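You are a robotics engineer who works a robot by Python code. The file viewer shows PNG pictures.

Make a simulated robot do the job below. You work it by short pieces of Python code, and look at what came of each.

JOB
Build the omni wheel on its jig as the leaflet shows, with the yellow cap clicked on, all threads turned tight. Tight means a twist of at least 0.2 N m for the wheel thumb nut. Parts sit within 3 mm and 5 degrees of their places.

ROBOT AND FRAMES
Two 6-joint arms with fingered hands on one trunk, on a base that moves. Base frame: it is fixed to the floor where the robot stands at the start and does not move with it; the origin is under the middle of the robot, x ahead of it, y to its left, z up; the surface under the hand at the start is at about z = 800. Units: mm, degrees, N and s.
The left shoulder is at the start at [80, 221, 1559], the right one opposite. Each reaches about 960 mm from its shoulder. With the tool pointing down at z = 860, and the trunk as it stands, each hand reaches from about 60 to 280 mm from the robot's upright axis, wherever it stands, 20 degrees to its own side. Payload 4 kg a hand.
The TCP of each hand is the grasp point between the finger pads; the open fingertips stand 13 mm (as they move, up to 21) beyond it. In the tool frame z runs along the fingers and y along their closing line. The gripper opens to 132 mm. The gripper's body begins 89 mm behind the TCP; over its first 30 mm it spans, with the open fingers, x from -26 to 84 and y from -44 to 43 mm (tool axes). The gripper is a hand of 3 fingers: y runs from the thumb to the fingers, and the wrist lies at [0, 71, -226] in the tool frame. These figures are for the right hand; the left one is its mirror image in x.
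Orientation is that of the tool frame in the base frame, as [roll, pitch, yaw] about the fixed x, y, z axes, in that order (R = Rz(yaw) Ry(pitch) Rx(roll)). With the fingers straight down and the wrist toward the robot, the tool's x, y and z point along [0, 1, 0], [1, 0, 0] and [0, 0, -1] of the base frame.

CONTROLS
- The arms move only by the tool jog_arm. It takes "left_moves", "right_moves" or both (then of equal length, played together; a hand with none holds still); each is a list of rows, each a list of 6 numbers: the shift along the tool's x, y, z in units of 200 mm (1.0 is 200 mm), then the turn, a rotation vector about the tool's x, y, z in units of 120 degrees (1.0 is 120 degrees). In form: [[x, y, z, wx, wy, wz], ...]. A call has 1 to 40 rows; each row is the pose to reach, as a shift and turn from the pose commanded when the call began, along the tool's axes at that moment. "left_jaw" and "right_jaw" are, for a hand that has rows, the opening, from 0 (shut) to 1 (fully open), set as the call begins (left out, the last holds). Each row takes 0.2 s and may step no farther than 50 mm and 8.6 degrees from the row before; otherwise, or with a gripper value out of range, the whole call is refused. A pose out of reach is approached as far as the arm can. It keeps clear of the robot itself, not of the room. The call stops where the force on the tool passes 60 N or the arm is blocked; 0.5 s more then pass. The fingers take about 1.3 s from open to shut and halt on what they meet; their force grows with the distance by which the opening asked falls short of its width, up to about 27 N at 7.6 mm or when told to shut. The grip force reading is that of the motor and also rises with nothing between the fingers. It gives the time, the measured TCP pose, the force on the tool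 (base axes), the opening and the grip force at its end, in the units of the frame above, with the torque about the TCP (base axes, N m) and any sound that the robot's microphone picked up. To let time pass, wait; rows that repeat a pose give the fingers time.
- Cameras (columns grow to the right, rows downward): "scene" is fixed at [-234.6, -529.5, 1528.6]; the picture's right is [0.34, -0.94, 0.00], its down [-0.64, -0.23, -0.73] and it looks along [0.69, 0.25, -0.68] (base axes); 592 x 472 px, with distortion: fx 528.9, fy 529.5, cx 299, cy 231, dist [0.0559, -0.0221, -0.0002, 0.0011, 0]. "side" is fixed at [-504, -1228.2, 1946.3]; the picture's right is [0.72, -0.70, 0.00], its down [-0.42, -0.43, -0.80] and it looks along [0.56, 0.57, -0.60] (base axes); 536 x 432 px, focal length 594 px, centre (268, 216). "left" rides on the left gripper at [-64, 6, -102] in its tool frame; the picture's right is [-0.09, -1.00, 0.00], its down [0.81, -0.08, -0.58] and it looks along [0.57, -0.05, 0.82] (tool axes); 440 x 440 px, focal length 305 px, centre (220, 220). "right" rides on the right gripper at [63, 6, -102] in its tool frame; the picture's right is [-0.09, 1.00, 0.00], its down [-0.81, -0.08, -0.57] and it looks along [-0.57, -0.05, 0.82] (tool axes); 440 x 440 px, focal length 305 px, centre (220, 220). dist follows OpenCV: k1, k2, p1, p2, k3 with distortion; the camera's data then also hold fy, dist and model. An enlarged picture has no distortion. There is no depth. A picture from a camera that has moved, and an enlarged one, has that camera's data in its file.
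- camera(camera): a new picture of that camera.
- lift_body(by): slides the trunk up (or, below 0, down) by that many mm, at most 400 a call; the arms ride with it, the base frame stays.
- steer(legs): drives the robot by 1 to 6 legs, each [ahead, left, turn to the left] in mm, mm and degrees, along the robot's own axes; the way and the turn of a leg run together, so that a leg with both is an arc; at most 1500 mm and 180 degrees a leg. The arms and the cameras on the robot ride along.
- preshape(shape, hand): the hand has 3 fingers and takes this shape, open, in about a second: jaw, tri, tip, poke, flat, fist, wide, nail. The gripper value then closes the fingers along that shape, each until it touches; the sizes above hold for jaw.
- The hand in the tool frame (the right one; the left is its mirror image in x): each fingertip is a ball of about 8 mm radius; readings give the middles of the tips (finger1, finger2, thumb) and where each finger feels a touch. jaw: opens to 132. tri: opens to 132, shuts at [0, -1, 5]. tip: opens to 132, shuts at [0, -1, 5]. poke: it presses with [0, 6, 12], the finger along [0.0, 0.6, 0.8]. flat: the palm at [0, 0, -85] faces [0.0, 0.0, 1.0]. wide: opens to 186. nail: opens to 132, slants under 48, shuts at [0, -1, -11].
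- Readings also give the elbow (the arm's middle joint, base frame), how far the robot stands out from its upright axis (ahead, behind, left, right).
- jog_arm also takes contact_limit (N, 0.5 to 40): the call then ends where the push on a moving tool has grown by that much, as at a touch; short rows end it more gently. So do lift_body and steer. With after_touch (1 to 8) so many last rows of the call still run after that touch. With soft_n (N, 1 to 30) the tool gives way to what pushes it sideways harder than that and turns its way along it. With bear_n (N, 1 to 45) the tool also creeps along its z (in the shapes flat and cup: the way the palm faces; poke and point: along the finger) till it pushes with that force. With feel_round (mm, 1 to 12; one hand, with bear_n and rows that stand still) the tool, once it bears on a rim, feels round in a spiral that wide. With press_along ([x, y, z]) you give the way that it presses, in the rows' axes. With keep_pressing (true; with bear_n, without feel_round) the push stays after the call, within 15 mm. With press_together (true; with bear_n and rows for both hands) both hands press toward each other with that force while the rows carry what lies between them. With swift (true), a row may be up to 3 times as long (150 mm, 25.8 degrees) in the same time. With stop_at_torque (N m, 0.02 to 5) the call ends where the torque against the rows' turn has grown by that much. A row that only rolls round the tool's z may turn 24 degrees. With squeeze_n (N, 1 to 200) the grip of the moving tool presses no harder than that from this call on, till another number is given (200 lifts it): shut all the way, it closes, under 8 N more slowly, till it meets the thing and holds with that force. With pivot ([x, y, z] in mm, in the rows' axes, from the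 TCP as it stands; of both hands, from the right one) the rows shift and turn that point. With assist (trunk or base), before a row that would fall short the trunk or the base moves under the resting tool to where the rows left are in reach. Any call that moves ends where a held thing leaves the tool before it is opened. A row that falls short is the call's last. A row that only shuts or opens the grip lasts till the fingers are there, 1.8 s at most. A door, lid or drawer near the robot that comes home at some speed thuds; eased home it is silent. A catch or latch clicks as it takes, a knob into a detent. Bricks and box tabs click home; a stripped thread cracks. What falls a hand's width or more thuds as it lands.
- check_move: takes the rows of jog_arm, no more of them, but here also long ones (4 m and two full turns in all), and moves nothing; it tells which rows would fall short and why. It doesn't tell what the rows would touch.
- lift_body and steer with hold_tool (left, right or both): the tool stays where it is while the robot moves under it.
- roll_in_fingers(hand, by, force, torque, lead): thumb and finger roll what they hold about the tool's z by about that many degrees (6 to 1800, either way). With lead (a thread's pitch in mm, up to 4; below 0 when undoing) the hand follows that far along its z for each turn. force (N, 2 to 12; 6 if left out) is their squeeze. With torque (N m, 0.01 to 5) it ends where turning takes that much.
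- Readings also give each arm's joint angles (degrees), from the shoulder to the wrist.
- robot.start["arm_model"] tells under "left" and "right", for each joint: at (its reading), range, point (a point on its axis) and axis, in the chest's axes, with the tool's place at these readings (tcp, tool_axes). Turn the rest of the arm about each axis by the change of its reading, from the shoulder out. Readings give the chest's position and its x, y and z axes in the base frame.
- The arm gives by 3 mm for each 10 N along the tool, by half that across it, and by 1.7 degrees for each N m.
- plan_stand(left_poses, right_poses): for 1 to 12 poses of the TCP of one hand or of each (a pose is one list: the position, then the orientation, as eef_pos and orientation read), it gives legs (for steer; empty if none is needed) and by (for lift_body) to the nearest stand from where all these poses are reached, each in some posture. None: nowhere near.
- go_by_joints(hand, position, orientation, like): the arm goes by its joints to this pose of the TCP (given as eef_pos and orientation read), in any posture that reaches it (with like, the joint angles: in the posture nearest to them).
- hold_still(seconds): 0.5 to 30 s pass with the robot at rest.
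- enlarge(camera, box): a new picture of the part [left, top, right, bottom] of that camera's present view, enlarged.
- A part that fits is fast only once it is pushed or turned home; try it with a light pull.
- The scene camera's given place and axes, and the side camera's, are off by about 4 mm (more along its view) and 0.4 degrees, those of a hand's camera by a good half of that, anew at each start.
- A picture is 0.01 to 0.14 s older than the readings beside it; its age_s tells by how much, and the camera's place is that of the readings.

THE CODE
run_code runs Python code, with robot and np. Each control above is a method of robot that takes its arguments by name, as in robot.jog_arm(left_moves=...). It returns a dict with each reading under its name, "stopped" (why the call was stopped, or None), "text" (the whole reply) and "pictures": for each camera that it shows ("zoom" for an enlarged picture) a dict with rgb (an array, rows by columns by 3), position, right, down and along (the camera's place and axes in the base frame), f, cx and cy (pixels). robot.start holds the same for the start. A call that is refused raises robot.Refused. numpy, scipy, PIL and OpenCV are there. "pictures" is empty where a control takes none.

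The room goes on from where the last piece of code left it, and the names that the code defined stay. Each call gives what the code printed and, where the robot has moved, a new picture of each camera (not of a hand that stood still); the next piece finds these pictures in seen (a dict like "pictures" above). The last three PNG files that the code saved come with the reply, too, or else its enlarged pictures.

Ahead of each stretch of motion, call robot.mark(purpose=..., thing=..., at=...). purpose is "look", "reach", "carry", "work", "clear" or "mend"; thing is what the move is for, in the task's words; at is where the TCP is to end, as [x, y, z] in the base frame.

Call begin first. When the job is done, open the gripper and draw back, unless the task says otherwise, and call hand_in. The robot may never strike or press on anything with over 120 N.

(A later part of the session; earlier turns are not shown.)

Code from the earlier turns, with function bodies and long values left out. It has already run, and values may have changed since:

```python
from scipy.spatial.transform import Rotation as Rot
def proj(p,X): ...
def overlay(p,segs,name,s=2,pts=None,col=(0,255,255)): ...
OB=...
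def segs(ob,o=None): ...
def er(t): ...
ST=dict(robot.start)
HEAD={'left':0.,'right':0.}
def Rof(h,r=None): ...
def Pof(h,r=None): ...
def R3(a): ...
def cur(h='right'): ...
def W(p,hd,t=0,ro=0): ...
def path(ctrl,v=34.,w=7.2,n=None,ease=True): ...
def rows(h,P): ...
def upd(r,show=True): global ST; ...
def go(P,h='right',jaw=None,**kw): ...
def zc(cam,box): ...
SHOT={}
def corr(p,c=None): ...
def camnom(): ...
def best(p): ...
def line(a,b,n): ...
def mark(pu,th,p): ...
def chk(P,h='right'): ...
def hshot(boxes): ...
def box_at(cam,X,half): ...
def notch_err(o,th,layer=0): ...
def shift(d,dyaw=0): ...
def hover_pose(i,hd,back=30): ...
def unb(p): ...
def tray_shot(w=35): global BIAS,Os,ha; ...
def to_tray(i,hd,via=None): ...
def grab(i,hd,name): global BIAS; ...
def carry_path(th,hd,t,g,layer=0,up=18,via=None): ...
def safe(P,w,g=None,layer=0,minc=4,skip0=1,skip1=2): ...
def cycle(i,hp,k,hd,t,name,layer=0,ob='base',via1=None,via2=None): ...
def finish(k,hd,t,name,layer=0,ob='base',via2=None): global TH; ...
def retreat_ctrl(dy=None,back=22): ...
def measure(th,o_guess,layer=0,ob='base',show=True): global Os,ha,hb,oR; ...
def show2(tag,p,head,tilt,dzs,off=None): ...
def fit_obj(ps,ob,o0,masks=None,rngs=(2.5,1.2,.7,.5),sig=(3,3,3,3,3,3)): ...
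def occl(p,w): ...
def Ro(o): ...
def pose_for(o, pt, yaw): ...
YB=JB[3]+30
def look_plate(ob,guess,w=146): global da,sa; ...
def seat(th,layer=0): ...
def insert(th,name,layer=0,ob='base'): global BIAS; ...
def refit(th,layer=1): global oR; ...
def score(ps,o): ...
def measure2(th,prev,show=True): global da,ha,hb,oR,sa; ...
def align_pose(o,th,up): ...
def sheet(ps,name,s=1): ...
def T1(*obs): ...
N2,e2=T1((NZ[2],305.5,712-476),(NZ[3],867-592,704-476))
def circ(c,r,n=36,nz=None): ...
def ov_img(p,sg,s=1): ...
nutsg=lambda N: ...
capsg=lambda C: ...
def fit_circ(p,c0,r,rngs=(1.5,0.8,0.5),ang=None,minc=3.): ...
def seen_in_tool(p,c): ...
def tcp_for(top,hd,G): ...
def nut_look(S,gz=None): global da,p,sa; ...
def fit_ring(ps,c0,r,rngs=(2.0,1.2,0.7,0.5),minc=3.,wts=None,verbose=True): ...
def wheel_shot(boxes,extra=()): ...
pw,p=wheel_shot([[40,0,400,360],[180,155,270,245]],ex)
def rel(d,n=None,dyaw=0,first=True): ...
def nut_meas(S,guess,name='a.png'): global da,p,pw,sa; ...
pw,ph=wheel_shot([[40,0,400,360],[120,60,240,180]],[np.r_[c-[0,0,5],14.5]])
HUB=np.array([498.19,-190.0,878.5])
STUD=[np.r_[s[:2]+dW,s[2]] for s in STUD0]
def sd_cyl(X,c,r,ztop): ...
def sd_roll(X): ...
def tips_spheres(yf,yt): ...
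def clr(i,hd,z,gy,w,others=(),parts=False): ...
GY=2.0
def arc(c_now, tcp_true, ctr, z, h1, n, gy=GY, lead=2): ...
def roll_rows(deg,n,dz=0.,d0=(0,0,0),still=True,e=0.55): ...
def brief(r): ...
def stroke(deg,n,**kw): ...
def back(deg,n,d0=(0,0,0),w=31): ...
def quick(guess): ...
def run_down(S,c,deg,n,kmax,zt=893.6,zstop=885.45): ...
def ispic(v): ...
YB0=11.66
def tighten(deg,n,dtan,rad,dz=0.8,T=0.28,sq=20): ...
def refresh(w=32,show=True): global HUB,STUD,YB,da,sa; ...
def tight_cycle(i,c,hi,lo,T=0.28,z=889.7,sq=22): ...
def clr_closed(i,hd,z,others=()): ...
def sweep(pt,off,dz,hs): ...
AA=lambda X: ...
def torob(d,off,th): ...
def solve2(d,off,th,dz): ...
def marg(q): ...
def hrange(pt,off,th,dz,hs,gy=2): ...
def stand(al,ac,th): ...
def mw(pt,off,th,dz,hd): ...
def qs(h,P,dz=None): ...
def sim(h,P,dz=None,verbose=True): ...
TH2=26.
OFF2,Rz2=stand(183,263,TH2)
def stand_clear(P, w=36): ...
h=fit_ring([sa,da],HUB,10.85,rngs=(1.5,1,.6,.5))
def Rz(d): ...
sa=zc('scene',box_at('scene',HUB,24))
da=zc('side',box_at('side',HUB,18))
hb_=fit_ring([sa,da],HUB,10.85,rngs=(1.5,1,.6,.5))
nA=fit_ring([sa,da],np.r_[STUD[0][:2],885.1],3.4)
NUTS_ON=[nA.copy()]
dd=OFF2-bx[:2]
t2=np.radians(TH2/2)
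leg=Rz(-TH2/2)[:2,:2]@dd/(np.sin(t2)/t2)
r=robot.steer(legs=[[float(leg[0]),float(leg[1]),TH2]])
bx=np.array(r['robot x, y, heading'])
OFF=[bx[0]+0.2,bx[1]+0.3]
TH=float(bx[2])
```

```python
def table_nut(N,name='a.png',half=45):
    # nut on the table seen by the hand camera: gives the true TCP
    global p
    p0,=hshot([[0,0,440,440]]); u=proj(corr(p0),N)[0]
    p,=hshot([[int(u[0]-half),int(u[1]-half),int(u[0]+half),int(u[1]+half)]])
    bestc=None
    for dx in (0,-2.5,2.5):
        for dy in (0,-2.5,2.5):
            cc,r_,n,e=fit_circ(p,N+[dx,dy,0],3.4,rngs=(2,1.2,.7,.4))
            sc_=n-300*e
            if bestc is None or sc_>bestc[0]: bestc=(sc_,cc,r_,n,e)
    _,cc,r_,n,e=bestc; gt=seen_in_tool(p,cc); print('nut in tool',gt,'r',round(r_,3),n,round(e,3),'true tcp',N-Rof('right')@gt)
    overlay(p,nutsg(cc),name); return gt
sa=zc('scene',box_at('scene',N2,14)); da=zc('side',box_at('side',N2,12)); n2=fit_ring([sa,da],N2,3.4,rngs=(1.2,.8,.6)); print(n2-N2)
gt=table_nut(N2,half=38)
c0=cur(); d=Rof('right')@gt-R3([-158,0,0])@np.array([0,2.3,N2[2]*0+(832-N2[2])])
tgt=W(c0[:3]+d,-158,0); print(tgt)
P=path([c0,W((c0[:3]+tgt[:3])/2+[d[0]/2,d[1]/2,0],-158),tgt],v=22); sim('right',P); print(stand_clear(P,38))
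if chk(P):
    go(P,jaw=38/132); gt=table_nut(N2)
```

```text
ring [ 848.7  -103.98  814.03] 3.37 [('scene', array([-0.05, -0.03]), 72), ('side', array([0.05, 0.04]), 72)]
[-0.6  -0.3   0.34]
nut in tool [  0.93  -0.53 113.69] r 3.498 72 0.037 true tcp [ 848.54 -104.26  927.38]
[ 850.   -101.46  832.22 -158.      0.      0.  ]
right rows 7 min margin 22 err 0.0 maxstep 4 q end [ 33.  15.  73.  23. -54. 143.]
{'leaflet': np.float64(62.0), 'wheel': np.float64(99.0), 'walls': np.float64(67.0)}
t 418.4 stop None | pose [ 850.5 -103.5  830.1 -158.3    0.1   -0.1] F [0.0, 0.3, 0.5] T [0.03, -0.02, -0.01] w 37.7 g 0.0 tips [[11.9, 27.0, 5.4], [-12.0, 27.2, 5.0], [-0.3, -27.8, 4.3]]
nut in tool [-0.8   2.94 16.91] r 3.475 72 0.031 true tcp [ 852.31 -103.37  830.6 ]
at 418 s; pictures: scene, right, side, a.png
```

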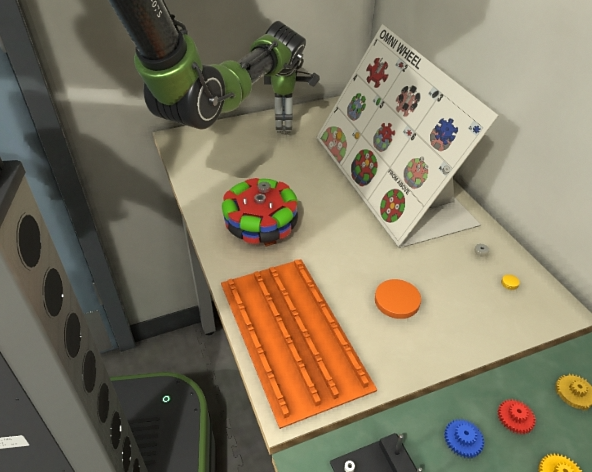

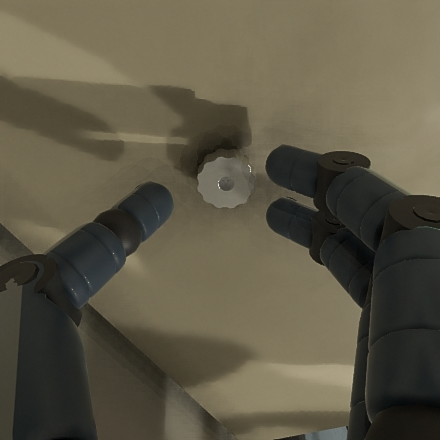

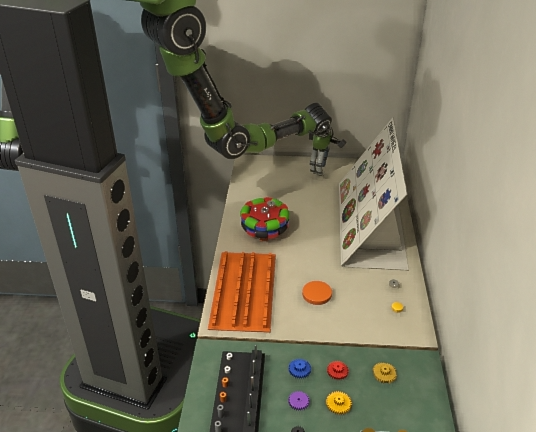

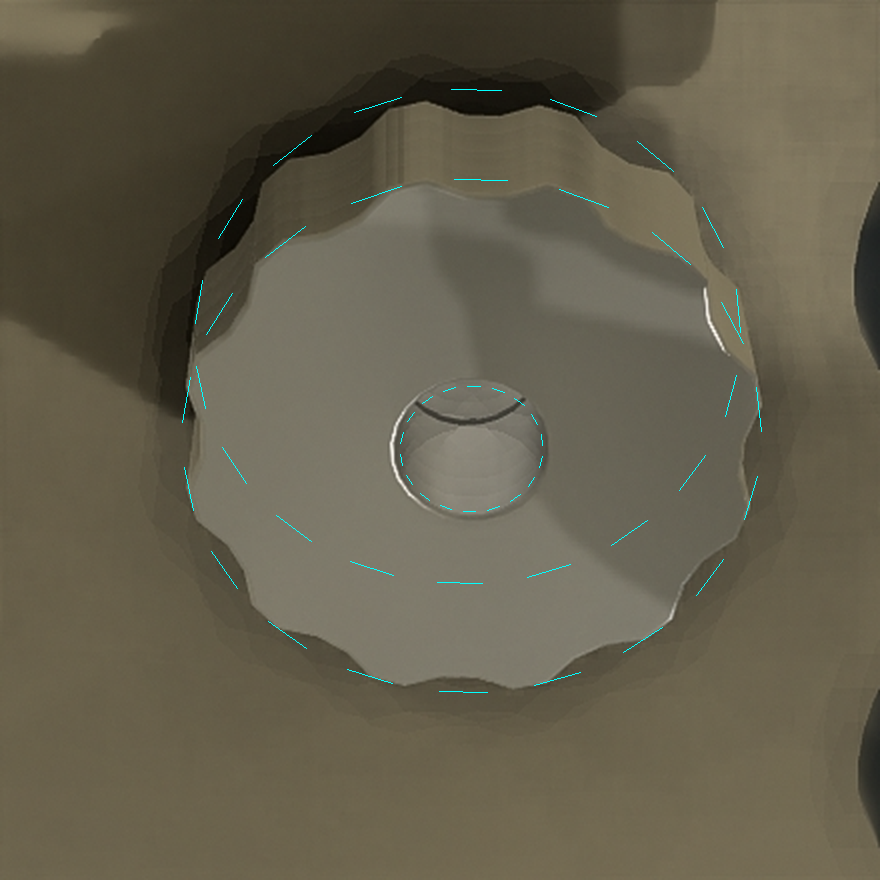

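```python
N2=np.array([848.9,-103.9,814.05])
d=Rof('right')@(np.array([-0.6,2.9,16.4])-np.array([0,2.3,2.6])); print(d)
go(rel(d,n=5),contact_limit=3)
gt=table_nut(N2)
if abs(gt[0])<2 and abs(gt[1]-2.3)<2 and 0.5<gt[2]<4.2:
    r=brief(robot.jog_arm(right_moves=[[0,0,0,0,0,0]],right_jaw=0.0,squeeze_n=7)); print(r['right_fingertips'],r.get('right_touch'))
    gt=table_nut(N2)
```

```text
[ -0.77   0.37 -13.8 ]
t 419.9 stop None | pose [ 851.3 -101.6  816.3 -158.4    0.1   -0.1] F [0.1, 0.8, -0.6] T [0.0, 0.01, -0.03] w 37.7 g 0.1 tips [[11.9, 27.0, 5.4], [-12.0, 27.2, 5.0], [-0.3, -27.8, 4.3]]
nut in tool [0.35 3.07 2.34] r 3.468 72 0.051 true tcp [ 851.62 -102.45  816.4 ]
t 421.2 |  [ 851.2 -101.6  816.  -158.4   -0.    -0.1] F [0.1, 0.2, -0.1] T [0.0, 0.0, -0.02] w 17.4 g 6.4 []
[[12.0, 17.9, 5.9], [-11.2, 17.5, 4.8], [-0.1, -16.7, 4.2]] [[7.3, 13.2, 5.2], [-7.3, 13.3, 4.7], [0.6, -9.6, 3.7]]
nut in tool [-0.13  2.18  2.14] r 3.486 71 0.05 true tcp [ 850.98 -103.23  816.19]
at 421 s; pictures: scene, right, side, a.png
```

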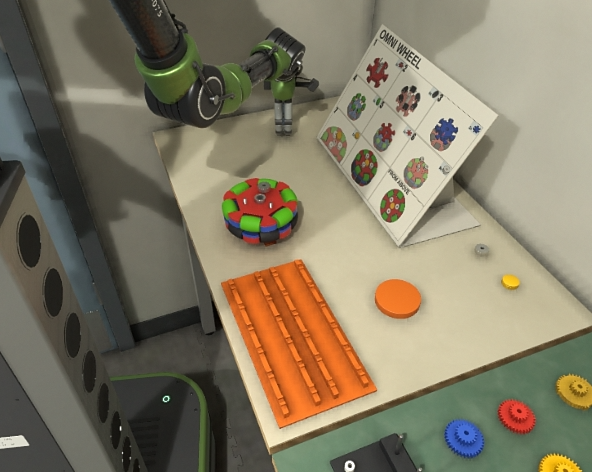

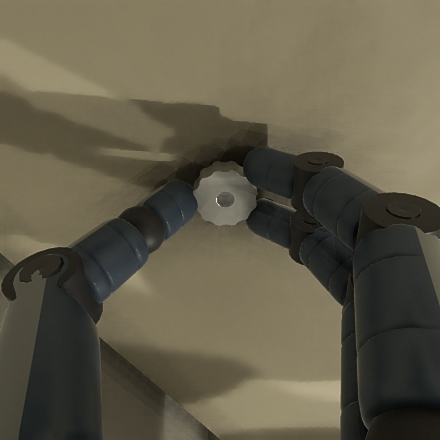

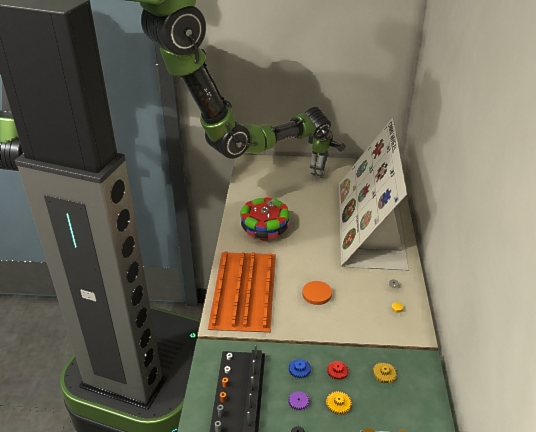

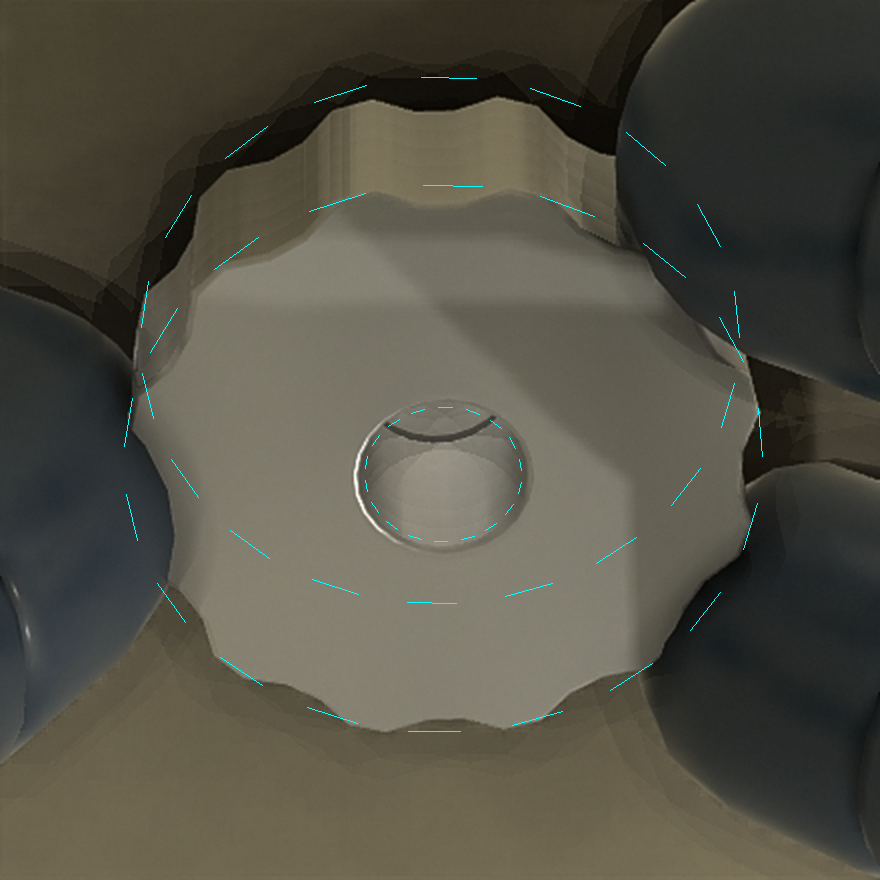

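```python
G=np.array([-0.13,2.18,2.14])
for z in (893,892,891,890,889): print(z,' '.join('%d:%.1f'%(hd,clr(1,hd,z,2,31,others=(0,))) for hd in range(-112,-205,-6)))
print(hrange(np.r_[STUD[1][:2],892],OFF,TH,-100,np.arange(-100,-215,-2)))
hB=-127.
hov=W(tcp_for(STUD[1]+[0,0,14+8],hB,G),hB,0); print(hov)
c0=cur()
ctrl=[c0,W([c0[0]-2,c0[1],885],-158),W([c0[0]-70,c0[1]-10,945],-156),W([hov[0]+70,hov[1]+10,945],-134),W([hov[0]+2,hov[1],930],hB),hov]
P=path(ctrl,v=34); sim('right',P); print(len(P),stand_clear(P[:-4],19)); print(P[-6:].round(1)); print(chk(P))
Pt=np.vstack([P,path([hov,W(hov[:3]-[0,0,15],hB)]),path([W(hov[:3]-[0,0,15],hB),W(np.r_[STUD[1][:2],892]-2*er(-192),-192)])]); print(len(Pt),chk(Pt))
```

```text
893 -112:0.3 -118:1.7 -124:3.1 -130:4.4 -136:6.0 -142:7.5 -148:7.5 -154:7.5 -160:6.2 -166:5.1 -172:4.3 -178:3.6 -184:3.0 -190:2.5 -196:2.3 -202:0.8
892 -112:-0.7 -118:1.2 -124:2.3 -130:3.7 -136:5.3 -142:6.5 -148:6.5 -154:6.5 -160:5.4 -166:4.2 -172:3.3 -178:2.6 -184:2.0 -190:1.5 -196:1.3 -202:0.0
891 -112:-1.5 -118:0.3 -124:1.5 -130:3.0 -136:4.7 -142:5.5 -148:5.5 -154:5.5 -160:4.5 -166:3.3 -172:2.4 -178:1.6 -184:1.0 -190:0.5 -196:0.3 -202:-0.3
890 -112:-1.5 -118:-0.5 -124:0.8 -130:2.4 -136:4.2 -142:4.5 -148:4.5 -154:4.5 -160:3.6 -166:2.4 -172:1.5 -178:0.6 -184:-0.0 -190:-0.5 -196:-0.7 -202:-0.8
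889 -112:-2.4 -118:-1.3 -124:0.1 -130:1.9 -136:3.5 -142:3.5 -148:3.5 -154:3.5 -160:2.8 -166:1.5 -172:0.6 -178:-0.3 -184:-1.0 -190:-1.5 -196:-1.7 -202:-1.8
(-114, -186, 14)
[ 481.88 -163.83  906.74 -127.      0.      0.  ]
right rows 16 min margin 6 err 0.0 maxstep 9 q end [  76.  -29.  128.   41. -105.   87.]
16 {'leaflet': np.float64(59.0), 'wheel': np.float64(40.0), 'walls': np.float64(70.0)}
[[ 597.8 -145.   942.6 -138.3    0.     0. ]
 [ 565.7 -150.6  940.7 -135.2    0.     0. ]
 [ 533.7 -155.9  937.2 -132.     0.     0. ]
 [ 502.5 -160.9  929.5 -128.9    0.     0. ]
 [ 484.8 -163.5  916.  -127.2    0.     0. ]
 [ 481.9 -163.8  906.7 -127.     0.     0. ]]
True
right hand would fall short: row 27, 28, 29 (row 27: the arm would meet the robot's body; short by 0.0 mm and 4.0 degrees; no clear posture reaches the last pose from here; it does with the base 71.0 mm ahead and 71.0 to the left; it does with the tool turned by [-3.0, -15.0, 0.0] degrees about the base axes; with assist the robot looks for a place from which the rows are in reach)
right fingertips at the last pose, as now bent (base frame): [[463.0, -176.0, 888.0], [467.0, -152.0, 889.0], [499.0, -171.0, 890.0]]
29 False
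at 421 s; pictures: scene, side
```

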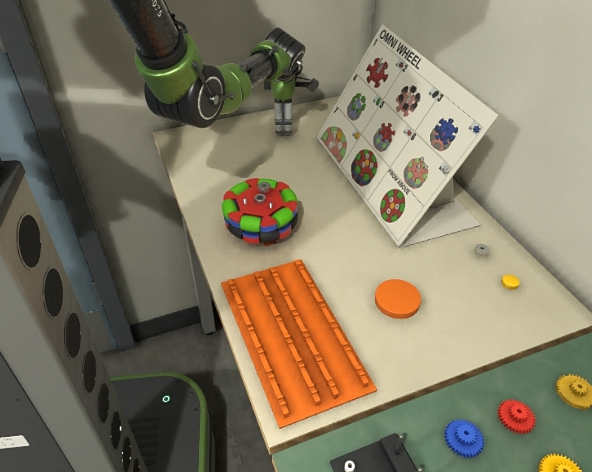

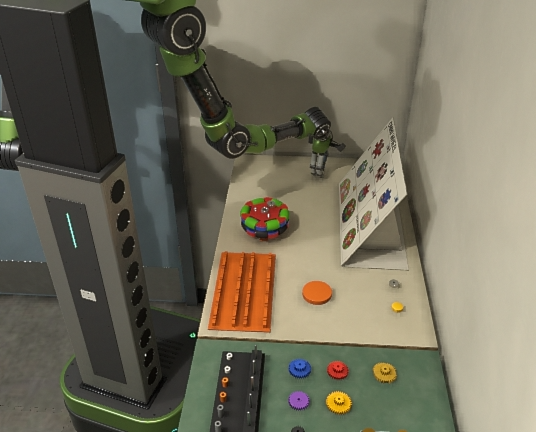

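```python
for hd in (-176,-179,-181):
    Pt=np.vstack([P,path([hov,W(hov[:3]-[0,0,15],hB)]),path([W(hov[:3]-[0,0,15],hB),W(np.r_[STUD[1][:2],892]-2*er(hd),hd)])]); print(hd,robot.check_move(right_moves=rows('right',Pt))['text'][:90])
mark('carry','second thumb nut onto its stud',hov-[0,0,15,0,0,0])
go(P)
def held_meas(S,gz,name='a.png',ext=True):
    # nut in the fingers at tool depth gz, placed by the hand camera fitted to the top plate
    global p,pw,sa,da
    t=Pof('right')+Rof('right')@G
    ex=[np.r_[t-[0,0,5],14.5]]+[np.r_[x-[0,0,5],14.5] for x in NUTS_ON]
    pw,p=wheel_shot([[40,0,400,360],[180,155,270,245]],ex); tt=best(p); t=tt+Rof('right')@np.r_[G[:2],gz]
    c,r_,n,e=fit_circ(p,t,3.42,rngs=(2,1.2,.7,.4)); gt=Rof('right').T@(c-tt)
    print('nut - stud',c-S,'bottom',round(c[2]-14,1),'in tool',gt,'r',round(r_,3),n,'tcp',tt,'shot',SHOT[p['shot']])
    sa=zc('scene',box_at('scene',c-[0,0,6],17)); da=zc('side',box_at('side',c-[0,0,6],14))
    sheet([ov_img(q,nutsg(c)+circ(S,3)) for q in (sa,da,p)]+[ov_img(pw,list(segs('top2',OB['top2']))+circ(HUB,11)+circ(STUD[2],3)+circ(NUTS_ON[0],3.4))],name)
    return c
c=held_meas(STUD[1],G[2])
```

```text
-176 every row is in reach
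right fingertips at the last pose, as now bent (base frame): [[466.0
-179 every row is in reach
right fingertips at the last pose, as now bent (base frame): [[465.0
-181 every row is in reach
right fingertips at the last pose, as now bent (base frame): [[465.0
t 425.4 stop None | pose [ 481.3 -164.1  907.9 -126.7   -0.3    0.1] F [-0.1, 0.1, -0.4] T [0.01, 0.0, 0.01] w 18.1 g 6.6 tips [[11.9, 18.0, 5.4], [-11.3, 17.2, 5.7], [-0.1, -16.7, 4.2]]
    ['right_touch: [[8.3, 12.7, 4.1], [-7.1, 13.3, 4.8], [0.1, -10.2, 3.8]]']
nut - stud [-0.15 -2.37 23.97] bottom 892.6 in tool [0.17 2.15 2.14] r 3.614 72 tcp [ 481.47 -166.03  908.7 ] shot [ 0.22 -0.3   0.67 -0.05 -0.02 -0.09]
at 425 s; pictures: scene, right, side, a.png
```

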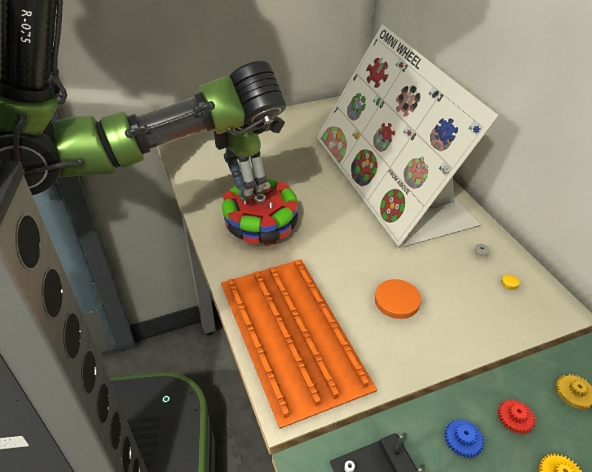

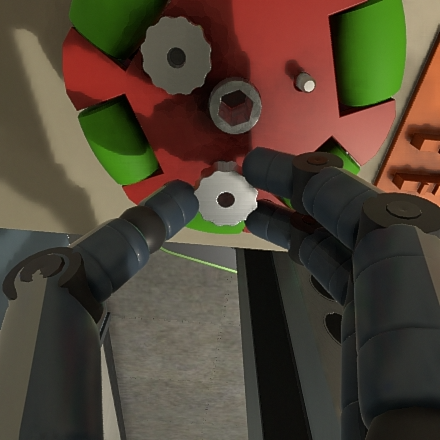

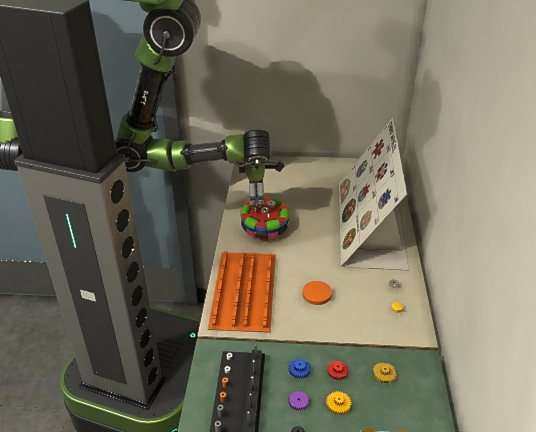

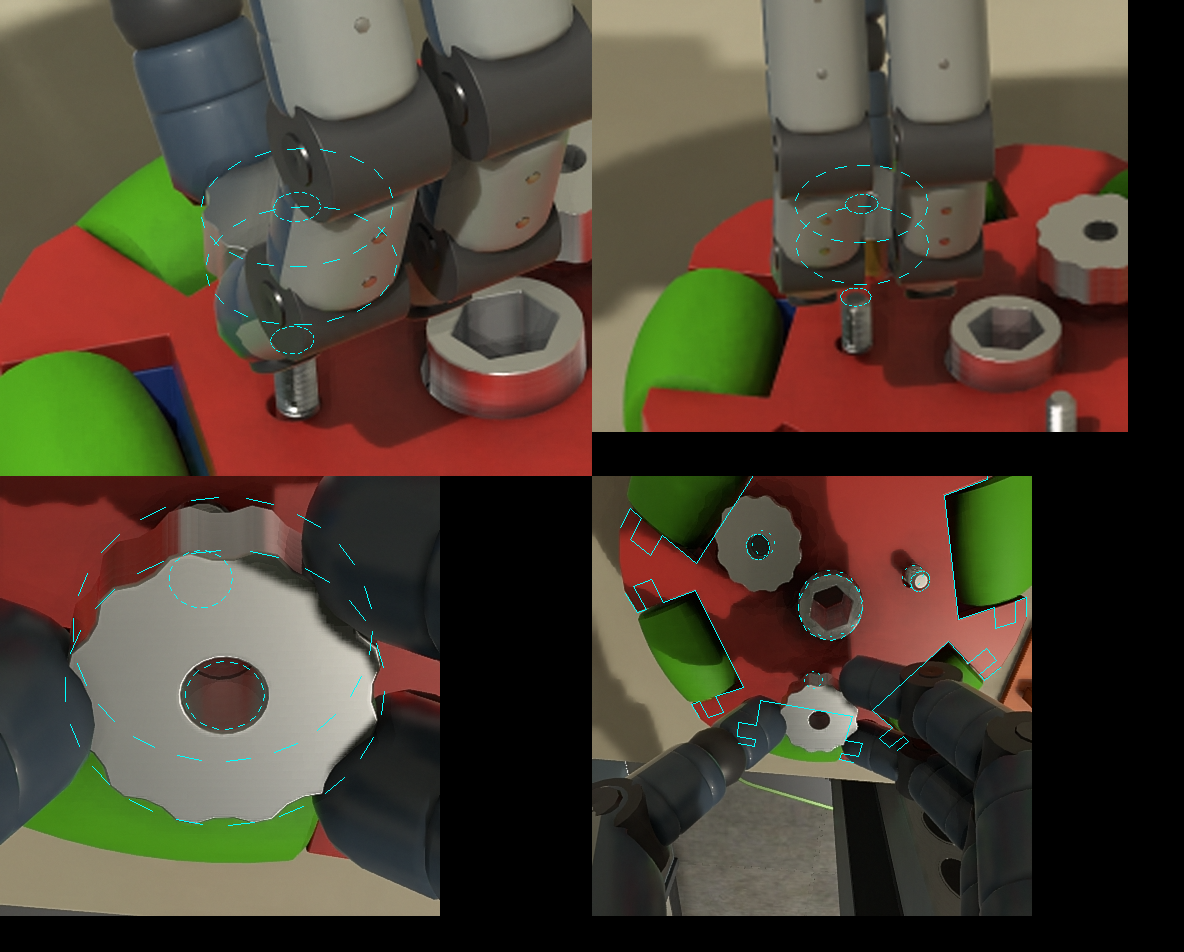

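```python
S=STUD[1]
d=np.r_[(S-c)[:2],-(c[2]-14-885.2)]; go(rel(d,n=4),contact_limit=2)
c=held_meas(S,G[2])
e=(S-c)[:2]
if np.linalg.norm(e)<1.8:
    c0=cur(); a=c0.copy(); a[:2]+=0.8*e; a[2]-=min(1.0,max(0,c[2]-14-883.6)); b=a.copy(); b[2]-=12
    r=go(np.vstack([[a],line(a,b,14)]),contact_limit=2)
    c=held_meas(S,G[2])
```

```text
t 426.6 stop None | pose [ 482.2 -163.6  900.3 -126.7   -0.3    0.1] F [-0.5, 0.0, 0.1] T [-0.02, -0.01, 0.0] w 18.1 g 7.0 tips [[11.9, 18.0, 5.4], [-11.3, 17.2, 5.7], [-0.1, -16.7, 4.2]]
    ['right_touch: [[7.8, 12.9, 5.9], [-6.2, 12.8, 4.9], [-0.1, -9.6, 4.0]]']
nut - stud [ 1.06 -0.55 16.06] bottom 884.7 in tool [-0.11  2.27  2.14] r 3.62 72 tcp [ 482.97 -164.27  900.78] shot [ 0.3   0.58  0.21 -0.07 -0.   -0.14]
t 429.9 stop stopped in row 14 (right hand): the force on the tool changed by as much as was asked; the commanded pose now lies on the row's line, as far along as the tool got | pose [ 480.5 -163.2  891.6 -126.7   -0.3    0.1] F [-1.2, 0.3, -1.2] T [-0.02, -0.02, 0.0] w 18.2 g 6.7 tips [[11.9, 18.0, 5.4], [-11.3, 17.2, 5.7], [-0.1, -16.7, 4.2]]
    ['right_touch: [[7.8, 12.7, 5.1], [-7.4, 13.7, 5.1], [0.5, -9.4, 4.3]]']
nut - stud [-0.38 -0.11  6.6 ] bottom 875.2 in tool [-0.24  2.34  2.14] r 3.59 72 tcp [ 481.67 -163.85  891.33] shot [ 0.46  1.18  0.46 -0.06  0.01 -0.07]
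at 430 s; pictures: scene, right, side, a.png
```

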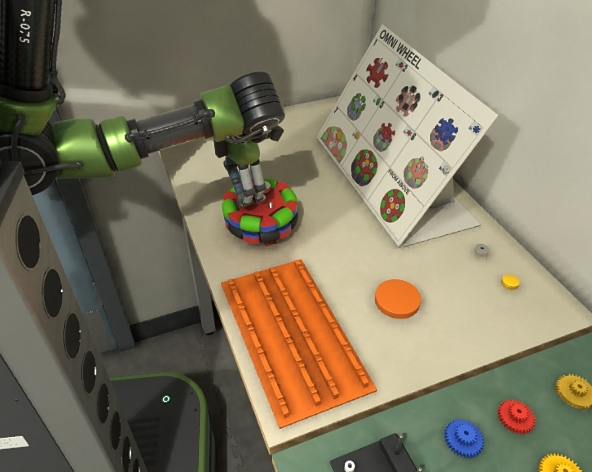

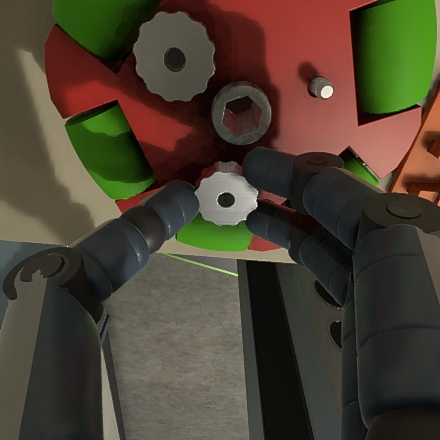

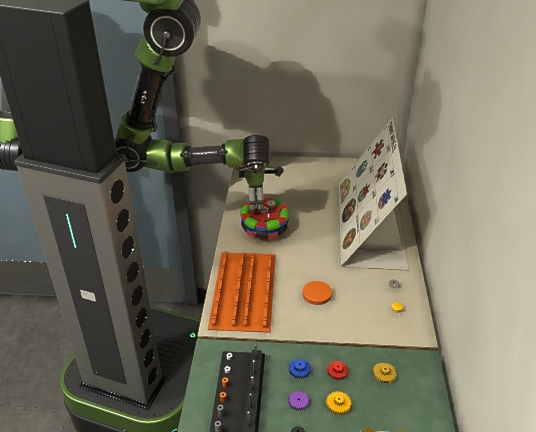

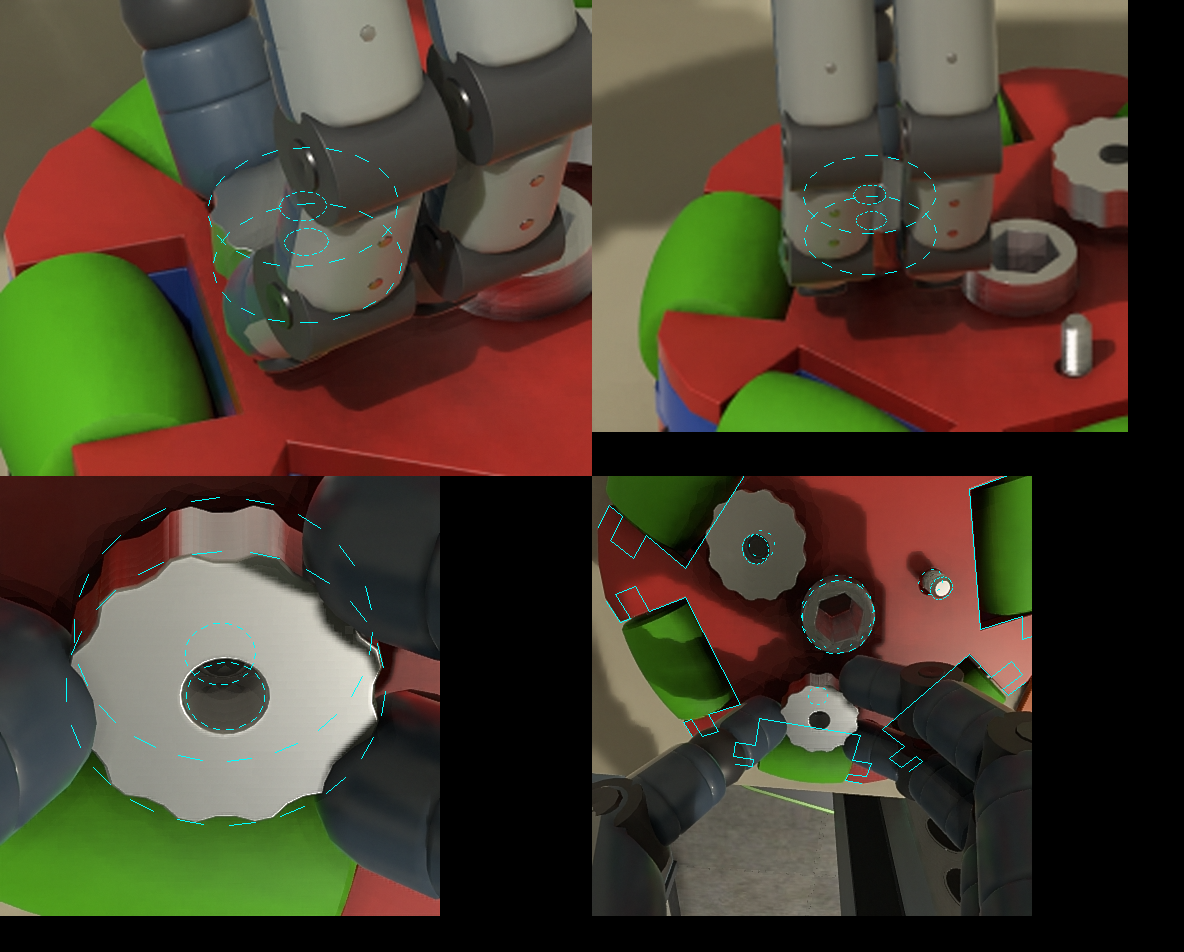

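```python
def seat_meas(i,zg,name='a.png',ref=True,pic=False):
    global p,pw
    import io,contextlib
    if ref:
        with contextlib.redirect_stdout(io.StringIO()): refresh(28,show=False)
    S=STUD[i]; g=np.r_[S[:2],zg]
    ex=[np.r_[g-[0,0,5],14.5]]+[np.r_[np.r_[STUD[j][:2],880],14.5] for j in range(len(NUTS_ON))]
    pw,p=wheel_shot([[40,0,400,360],[175,145,275,245]],ex); tt=best(p)
    c,r_,n,e=fit_circ(p,g,3.5,rngs=(2,1.2,.7,.4)); C=corr(p)['position']; v=c-C
    s=((S-C)[:2]@v[:2])/(v[:2]@v[:2]); c=C+s*v; gt=Rof('right').T@(c-tt)
    print('   nut top %.2f'%c[2],'off',(c-S)[:2].round(1),'in tool',gt.round(1),'tcp z %.1f'%tt[2],'wheel %.1f'%(YB-YB0),'plate',OB['top2'][:3],n)
    if pic: sheet([ov_img(sa,list(segs('top2',OB['top2']))),ov_img(da,list(segs('top2',OB['top2']))),ov_img(p,nutsg(c)),ov_img(pw,list(segs('top2',OB['top2']))+circ(HUB,11))],name)
    return c,tt,gt
def run_down2(i,c,hi,lo,kmax,zt=893.3,zstop=885.55):
    n=int(np.ceil((hi-lo)/12.+0.9))
    c,tt,gt=seat_meas(i,c[2]); corr_=np.r_[(c-tt)[:2]-GY*er(cur()[3])[:2],zt-tt[2]]; corr_[:2]*=0.6
    for k in range(kmax):
        back(hi-cur()[3],n,d0=Rof('right').T@corr_)
        F=np.linalg.norm(ST['right_ft_force']); c,tt,gt=seat_meas(i,c[2])
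        if F>3.5 or np.hypot(gt[0],gt[1]-GY)>2.5 or tt[2]<zt-1.8: print('GUARD open'); return c,'guard'
        if c[2]<zstop: return c,'near'
        corr_=0.5*np.r_[(c-tt)[:2]-GY*er(cur()[3])[:2],zt-tt[2]]+[0,0,(hi-lo)/360]
        r=stroke(cur()[3]-lo,n,stop_at_torque=0.12,squeeze_n=8); c=c-[0,0,(hi-lo)/360]
        if r['stopped']: return c,'torque'
        if r['right_width']<15.5 or np.linalg.norm(r['right_ft_force'])>7: print('GUARD shut'); return c,'guard'
    return c,'more'
mark('work','screw the second thumb nut tight',W(np.r_[STUD[1][:2],889.5],-170))
R=roll_rows(47,5,dz=0.5,still=False)
r=brief(robot.jog_arm(right_moves=R,pivot=[0,GY,0],stop_at_torque=0.12)); HEAD['right']-=47
c,why=run_down2(1,c,-120,-179,4); print(why)
c,tt,gt=seat_meas(1,c[2],pic=True)
```

```text
t 431.5 |  [ 481.4 -164.1  890.3 -173.8   -0.    -0. ] F [0.2, -1.6, 0.9] T [0.01, 0.02, 0.06] w 18.3 g 6.8 []
   nut top 889.08 off [-0.2 -0. ] in tool [0.5 2.7 1.8] tcp z 890.9 wheel -5.0 plate [ 497.89 -189.26  871.25] 72
t 434.3 |  [ 481.5 -161.3  892.4 -120.     0.    -0. ] F [-0.3, 0.3, 0.0] T [-0.01, -0.02, -0.02] w 29.9 g 0.1 []
   nut top 889.39 off [-0.2 -0.3] in tool [-0.6  1.9  3.5] tcp z 892.8 wheel -5.1 plate [ 497.87 -189.3   871.29] 72
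t 437.0 |  [ 483.1 -165.   892.1 -179.     0.1    0.1] F [1.1, -2.3, -0.3] T [-0.01, -0.04, 0.01] w 17.6 g 7.8 []
t 439.8 |  [ 481.2 -162.2  892.7 -120.2   -0.2    0.3] F [-1.2, -0.4, -0.7] T [0.01, -0.03, 0.02] w 29.8 g 0.0 []
   nut top 889.43 off [-0.2 -0.3] in tool [-0.1  2.9  3.2] tcp z 892.6 wheel -5.0 plate [ 497.82 -189.28  871.27] 72
t 442.4 |  [ 482.6 -164.9  892.9 -178.6   -0.1    0. ] F [0.5, -1.2, -0.8] T [0.02, -0.02, 0.06] w 18.8 g 7.7 []
t 445.3 |  [ 480.2 -162.9  893.9 -119.9   -0.1    0.2] F [0.3, 0.0, 0.1] T [0.01, 0.01, 0.02] w 30.0 g 0.1 []
   nut top 889.15 off [-0.2 -0.3] in tool [-0.   1.9  3.7] tcp z 892.9 wheel -5.0 plate [ 497.81 -189.29  871.27] 72
t 447.9 |  [ 482.4 -164.9  892.9 -179.1   -0.     0.3] F [1.7, -1.1, 0.0] T [0.03, 0.01, 0.05] w 19.9 g 7.5 []
t 450.5 |  [ 480.8 -161.9  893.8 -120.    -0.3    0.2] F [0.2, 0.3, 0.5] T [-0.04, 0.02, -0.02] w 31.2 g 0.1 []
   nut top 888.98 off [-0.2 -0.3] in tool [0.5 1.7 4.4] tcp z 893.3 wheel -5.0 plate [ 497.81 -189.29  871.29] 72
t 453.4 |  [ 481.2 -164.7  892.9 -179.3   -0.2    0. ] F [-1.1, -1.1, 0.8] T [0.01, 0.01, 0.03] w 18.9 g 8.3 []
more
   nut top 888.39 off [-0.2  0. ] in tool [0.2 1.5 4.9] tcp z 893.3 wheel -5.0 plate [ 497.83 -189.24  871.26] 72
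at 453 s; pictures: scene, right, side, a.png
```

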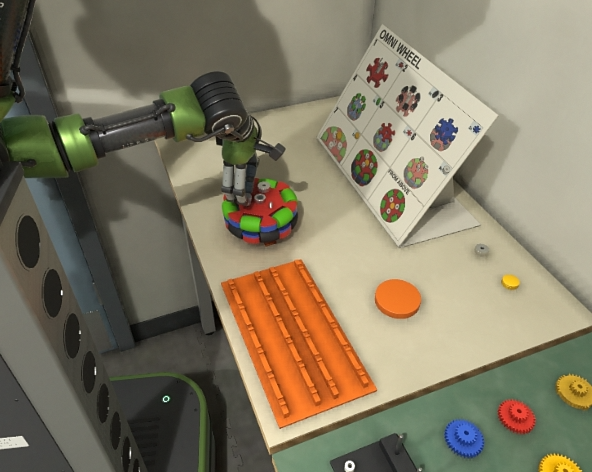

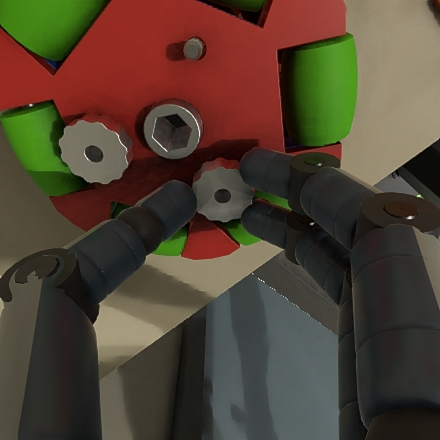

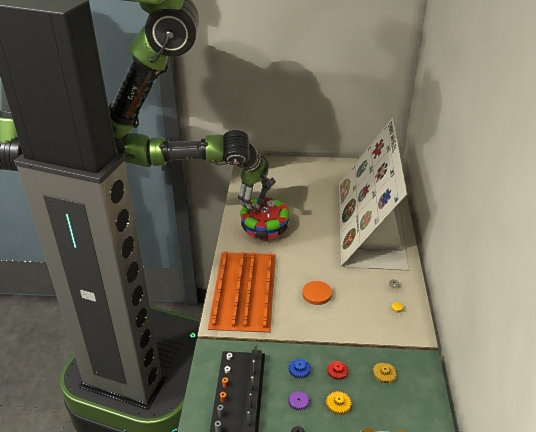

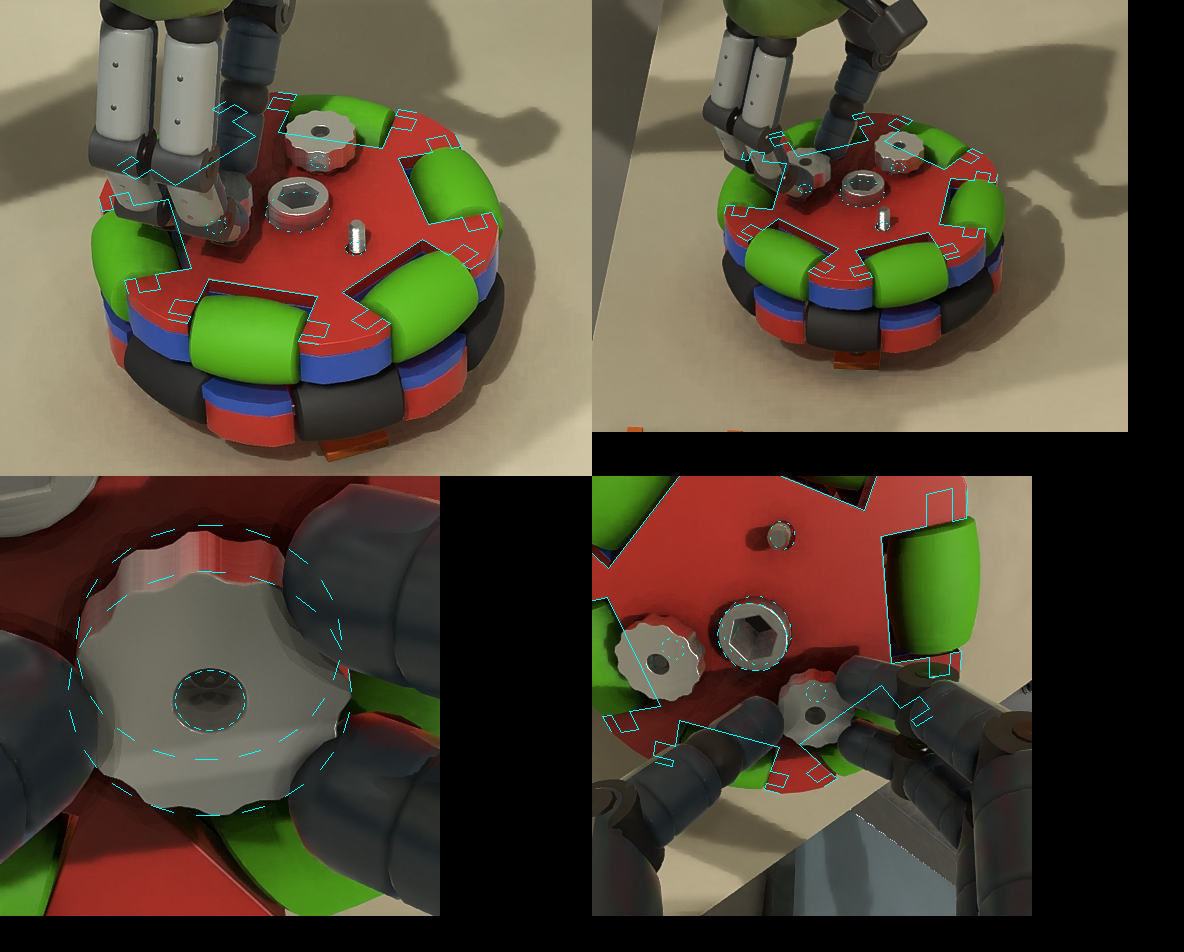

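```python
c,why=run_down2(1,c,-120,-179.5,11); print(why)
if why=='more':
    c,why=run_down2(1,c,-121,-179.5,8,zt=892.7,zstop=885.85); print(why)
c,tt,gt=seat_meas(1,c[2],pic=True)
```

```text
nut top 888.40 off [-0.2  0. ] in tool [0.2 1.5 4.9] tcp z 893.3 wheel -5.0 plate [ 497.83 -189.24  871.26] 72
t 456.3 |  [ 480.6 -164.1  892.3 -119.7   -0.1   -0.1] F [0.3, 0.4, -0.1] T [-0.02, -0.01, -0.02] w 30.4 g 0.1 []
   nut top 888.82 off [-0.2 -0.3] in tool [0.7 1.3 4.5] tcp z 893.4 wheel -5.0 plate [ 497.83 -189.27  871.27] 72
t 459.0 |  [ 482.  -165.7  893.7 -179.6    0.     0.3] F [-0.4, -1.6, -0.3] T [0.01, -0.02, 0.04] w 18.3 g 5.6 []
t 461.8 |  [ 480.7 -162.6  892.6 -120.    -0.3    0.3] F [0.4, -0.2, 1.1] T [0.03, 0.01, 0.01] w 31.0 g 0.2 []
   nut top 888.69 off [-0.2 -0.3] in tool [-0.3  1.9  4.7] tcp z 893.4 wheel -5.0 plate [ 497.8  -189.3   871.29] 72
t 464.5 |  [ 482.5 -164.   893.  -179.5   -0.2   -0. ] F [-0.7, -0.9, -0.1] T [0.01, -0.03, 0.01] w 19.2 g 5.4 []
t 467.3 |  [ 481.4 -163.   892.6 -120.1   -0.1   -0.1] F [0.3, 0.1, 0.0] T [0.02, 0.0, 0.01] w 30.8 g 0.1 []
   nut top 888.54 off [-0.2 -0.3] in tool [-0.1  2.1  4.9] tcp z 893.4 wheel -5.0 plate [ 497.81 -189.3   871.29] 72
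t 469.9 |  [ 482.4 -166.4  892.1 -179.3   -0.     0. ] F [-0.3, -1.3, 1.4] T [0.01, -0.03, 0.04] w 18.3 g 8.3 []
t 472.5 |  [ 481.  -162.1  892.5 -120.3   -0.1   -0.1] F [0.5, -0.4, -0.4] T [-0.01, 0.02, -0.01] w 30.2 g 0.1 []
   nut top 888.36 off [-0.2 -0.3] in tool [0.6 1.8 4.3] tcp z 892.7 wheel -5.1 plate [ 497.82 -189.28  871.28] 72
t 475.2 |  [ 482.2 -164.6  891.9 -179.2    0.2    0.2] F [0.1, 0.6, 0.2] T [0.01, -0.01, 0.05] w 17.7 g 8.0 []
t 478.0 |  [ 480.2 -164.3  893.  -120.3   -0.1    0.3] F [0.0, 0.4, -0.2] T [-0.02, 0.0, -0.01] w 30.1 g 0.2 []
   nut top 888.07 off [-0.2 -0.4] in tool [0.1 1.9 4.8] tcp z 892.8 wheel -5.0 plate [ 497.83 -189.36  871.26] 72
t 480.6 |  [ 483.3 -164.4  894.1 -178.7    0.    -0. ] F [-0.6, -1.9, -0.2] T [-0.05, -0.02, 0.0] w 17.9 g 8.0 []
t 483.5 |  [ 481.5 -163.8  893.6 -120.1   -0.2    0.2] F [-0.2, 1.1, 0.1] T [-0.01, 0.01, 0.0] w 31.2 g 0.1 []
   nut top 887.95 off [-0.2 -0.3] in tool [-0.7  1.8  5.3] tcp z 893.2 wheel -5.3 plate [ 497.88 -189.29  871.28] 72
t 486.0 |  [ 482.7 -165.5  893.7 -179.7   -0.1    0.3] F [-0.7, -0.8, -0.5] T [0.01, -0.01, 0.04] w 18.8 g 8.0 []
t 488.9 |  [ 480.8 -162.8  893.5 -119.6    0.     0.1] F [1.2, 0.3, 0.1] T [0.04, 0.01, -0.02] w 31.5 g 0.1 []
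   nut top 887.84 off [-0.2 -0.3] in tool [0.3 1.6 5.7] tcp z 893.5 wheel -5.3 plate [ 497.87 -189.3   871.29] 72
t 491.3 |  [ 481.8 -165.5  893.  -179.9    0.1    0.3] F [0.0, -1.1, 0.5] T [0.0, 0.0, 0.03] w 18.2 g 7.3 []
t 494.2 |  [ 481.3 -163.2  893.4 -119.5   -0.1    0.4] F [0.1, 0.0, -0.1] T [0.0, 0.01, 0.01] w 31.6 g 0.1 []
   nut top 887.67 off [-0.2 -0.3] in tool [0.1 1.9 5.7] tcp z 893.4 wheel -5.3 plate [ 497.85 -189.3   871.3 ] 72
t 497.0 |  [ 481.7 -164.8  893.7 -178.5   -0.     0.1] F [-1.0, -2.7, -0.4] T [0.0, 0.02, 0.0] w 18.6 g 7.7 []
t 499.6 |  [ 479.7 -161.5  894.2 -120.2   -0.     0. ] F [1.1, 0.1, -0.8] T [0.0, 0.0, -0.01] w 29.8 g 0.1 []
   nut top 887.51 off [-0.2 -0.3] in tool [0.7 2.7 6.4] tcp z 893.9 wheel -5.4 plate [ 497.86 -189.32  871.29] 72
t 502.4 |  [ 483.1 -164.1  894.5 -179.     0.1    0.3] F [-0.2, -0.4, 0.3] T [-0.02, 0.0, 0.03] w 17.8 g 7.8 []
t 505.2 |  [ 483.  -164.2  893.3 -120.1    0.1    0.1] F [-0.4, 0.3, 0.1] T [0.01, 0.03, 0.01] w 30.5 g 0.0 []
   nut top 887.43 off [-0.2 -0.3] in tool [-1.4  2.8  6. ] tcp z 893.4 wheel -5.4 plate [ 497.86 -189.32  871.29] 72
t 507.8 |  [ 482.2 -165.9  893.  -179.3    0.2    0.2] F [-2.0, -2.1, 1.0] T [0.02, 0.02, 0.01] w 18.6 g 7.6 []
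t 510.6 |  [ 481.1 -162.5  893.3 -119.9    0.1    0.3] F [1.0, 0.5, 0.8] T [0.01, 0.02, 0.0] w 30.1 g 0.0 []
   nut top 887.23 off [-0.2 -0.3] in tool [-0.3  2.1  5.1] tcp z 892.4 wheel -5.5 plate [ 497.86 -189.31  871.29] 72
t 513.4 |  [ 481.8 -165.1  891.7 -179.7    0.2    0.3] F [1.5, -0.6, -1.0] T [-0.03, -0.01, 0.05] w 17.2 g 5.8 []
more
   nut top 886.64 off [-0.1  0. ] in tool [-0.4  2.1  5.7] tcp z 892.4 wheel -5.5 plate [ 497.86 -189.28  871.26] 72
t 516.2 |  [ 481.8 -163.1  893.1 -121.     0.2    0.2] F [-0.9, 0.4, -0.5] T [0.02, 0.02, 0.01] w 29.0 g 0.0 []
   nut top 887.03 off [-0.2 -0.3] in tool [-0.3  2.3  6.2] tcp z 893.2 wheel -5.5 plate [ 497.86 -189.32  871.29] 72
t 518.8 |  [ 481.7 -165.2  894.1 -179.5    0.2    0.2] F [-0.6, -0.7, 1.6] T [0.03, -0.03, 0.04] w 19.2 g 4.6 []
t 521.6 |  [ 481.8 -162.9  891.4 -120.9    0.     0.3] F [0.2, 0.5, -0.5] T [-0.01, -0.03, 0.03] w 29.8 g 0.1 []
   nut top 886.90 off [-0.2 -0.3] in tool [0.5 1.9 5.8] tcp z 892.7 wheel -5.5 plate [ 497.84 -189.32  871.3 ] 72
t 524.3 |  [ 482.7 -164.5  893.5 -179.5    0.1    0.1] F [1.1, 0.1, 0.7] T [0.01, -0.05, 0.03] w 16.9 g 7.8 []
t 527.1 |  [ 480.1 -163.8  891.4 -121.    -0.1    0.4] F [-0.4, 0.0, -0.1] T [-0.03, 0.03, 0.01] w 32.0 g 0.1 []
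   nut top 886.70 off [-0.2 -0.3] in tool [0.7 1.3 5.5] tcp z 892.2 wheel -5.5 plate [ 497.85 -189.32  871.29] 72
t 530.1 |  [ 482.3 -165.   893.8 -179.7    0.1    0.3] F [0.5, 0.3, 0.2] T [0.0, 0.01, 0.02] w 18.5 g 5.6 []
t 533.0 |  [ 481.3 -163.9  894.7 -120.8    0.     0.4] F [-0.5, 0.9, 0.4] T [0.05, 0.0, 0.0] w 30.4 g 0.1 []
   nut top 886.61 off [-0.3 -0.4] in tool [-1.  2.  7.] tcp z 893.6 wheel -5.5 plate [ 497.84 -189.37  871.29] 72
t 535.9 |  [ 482.1 -165.4  894.8 -179.6    0.2    0.1] F [-1.5, -1.3, 3.7] T [0.0, 0.01, 0.02] w 16.5 g 4.8 []
t 538.7 |  [ 481.3 -162.2  893.1 -120.4   -0.1    0.6] F [0.1, -0.5, 0.7] T [0.02, 0.01, -0.02] w 31.3 g 0.1 []
   nut top 886.50 off [-0.2 -0.3] in tool [-0.7  2.7  6.3] tcp z 892.8 wheel -5.5 plate [ 497.83 -189.37  871.3 ] 72
t 541.2 |  [ 482.9 -164.2  893.6 -179.3    0.2   -0. ] F [-0.8, -2.6, 1.5] T [0.0, 0.0, -0.01] w 17.3 g 5.0 []
t 544.0 |  [ 480.5 -163.4  892.6 -120.5   -0.1    0.6] F [-0.4, -0.1, -0.3] T [0.03, -0.01, 0.04] w 31.2 g 0.1 []
   nut top 886.32 off [-0.2 -0.3] in tool [-0.   1.6  7.2] tcp z 893.5 wheel -5.5 plate [ 497.82 -189.33  871.29] 72
t 546.5 |  [ 481.9 -164.6  894.5 -179.8    0.5    0.2] F [-1.0, -2.0, 2.5] T [-0.01, 0.04, 0.02] w 17.5 g 5.2 []
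t 550.2 |  [ 481.6 -164.   892.8 -120.8   -0.     0.3] F [-0.2, 0.8, 0.0] T [-0.01, -0.01, -0.01] w 31.0 g 0.1 []
   nut top 886.13 off [-0.2 -0.3] in tool [0.5 1.7 6.6] tcp z 892.7 wheel -5.6 plate [ 497.84 -189.36  871.3 ] 72
t 552.6 |  [ 481.3 -164.3  891.8 -179.4    0.2    0.1] F [-0.5, -1.4, 0.9] T [-0.02, -0.03, 0.04] w 17.8 g 8.1 []
t 555.5 |  [ 482.5 -161.7  891.9 -121.1    0.1    0.4] F [0.4, -0.5, -0.4] T [-0.01, -0.03, 0.01] w 30.3 g 0.0 []
   nut top 885.99 off [-0.2 -0.3] in tool [-1.1  3.   5.8] tcp z 891.9 wheel -5.6 plate [ 497.85 -189.35  871.29] 72
t 558.4 |  [ 483.3 -165.5  892.3 -179.5    0.4   -0. ] F [0.7, -1.2, 0.7] T [-0.01, 0.0, 0.03] w 17.8 g 8.0 []
more
   nut top 885.43 off [-0.1  0. ] in tool [-0.3  2.5  6.9] tcp z 892.3 wheel -5.6 plate [ 497.85 -189.32  871.28] 72
at 558 s; pictures: scene, side, a.png
```

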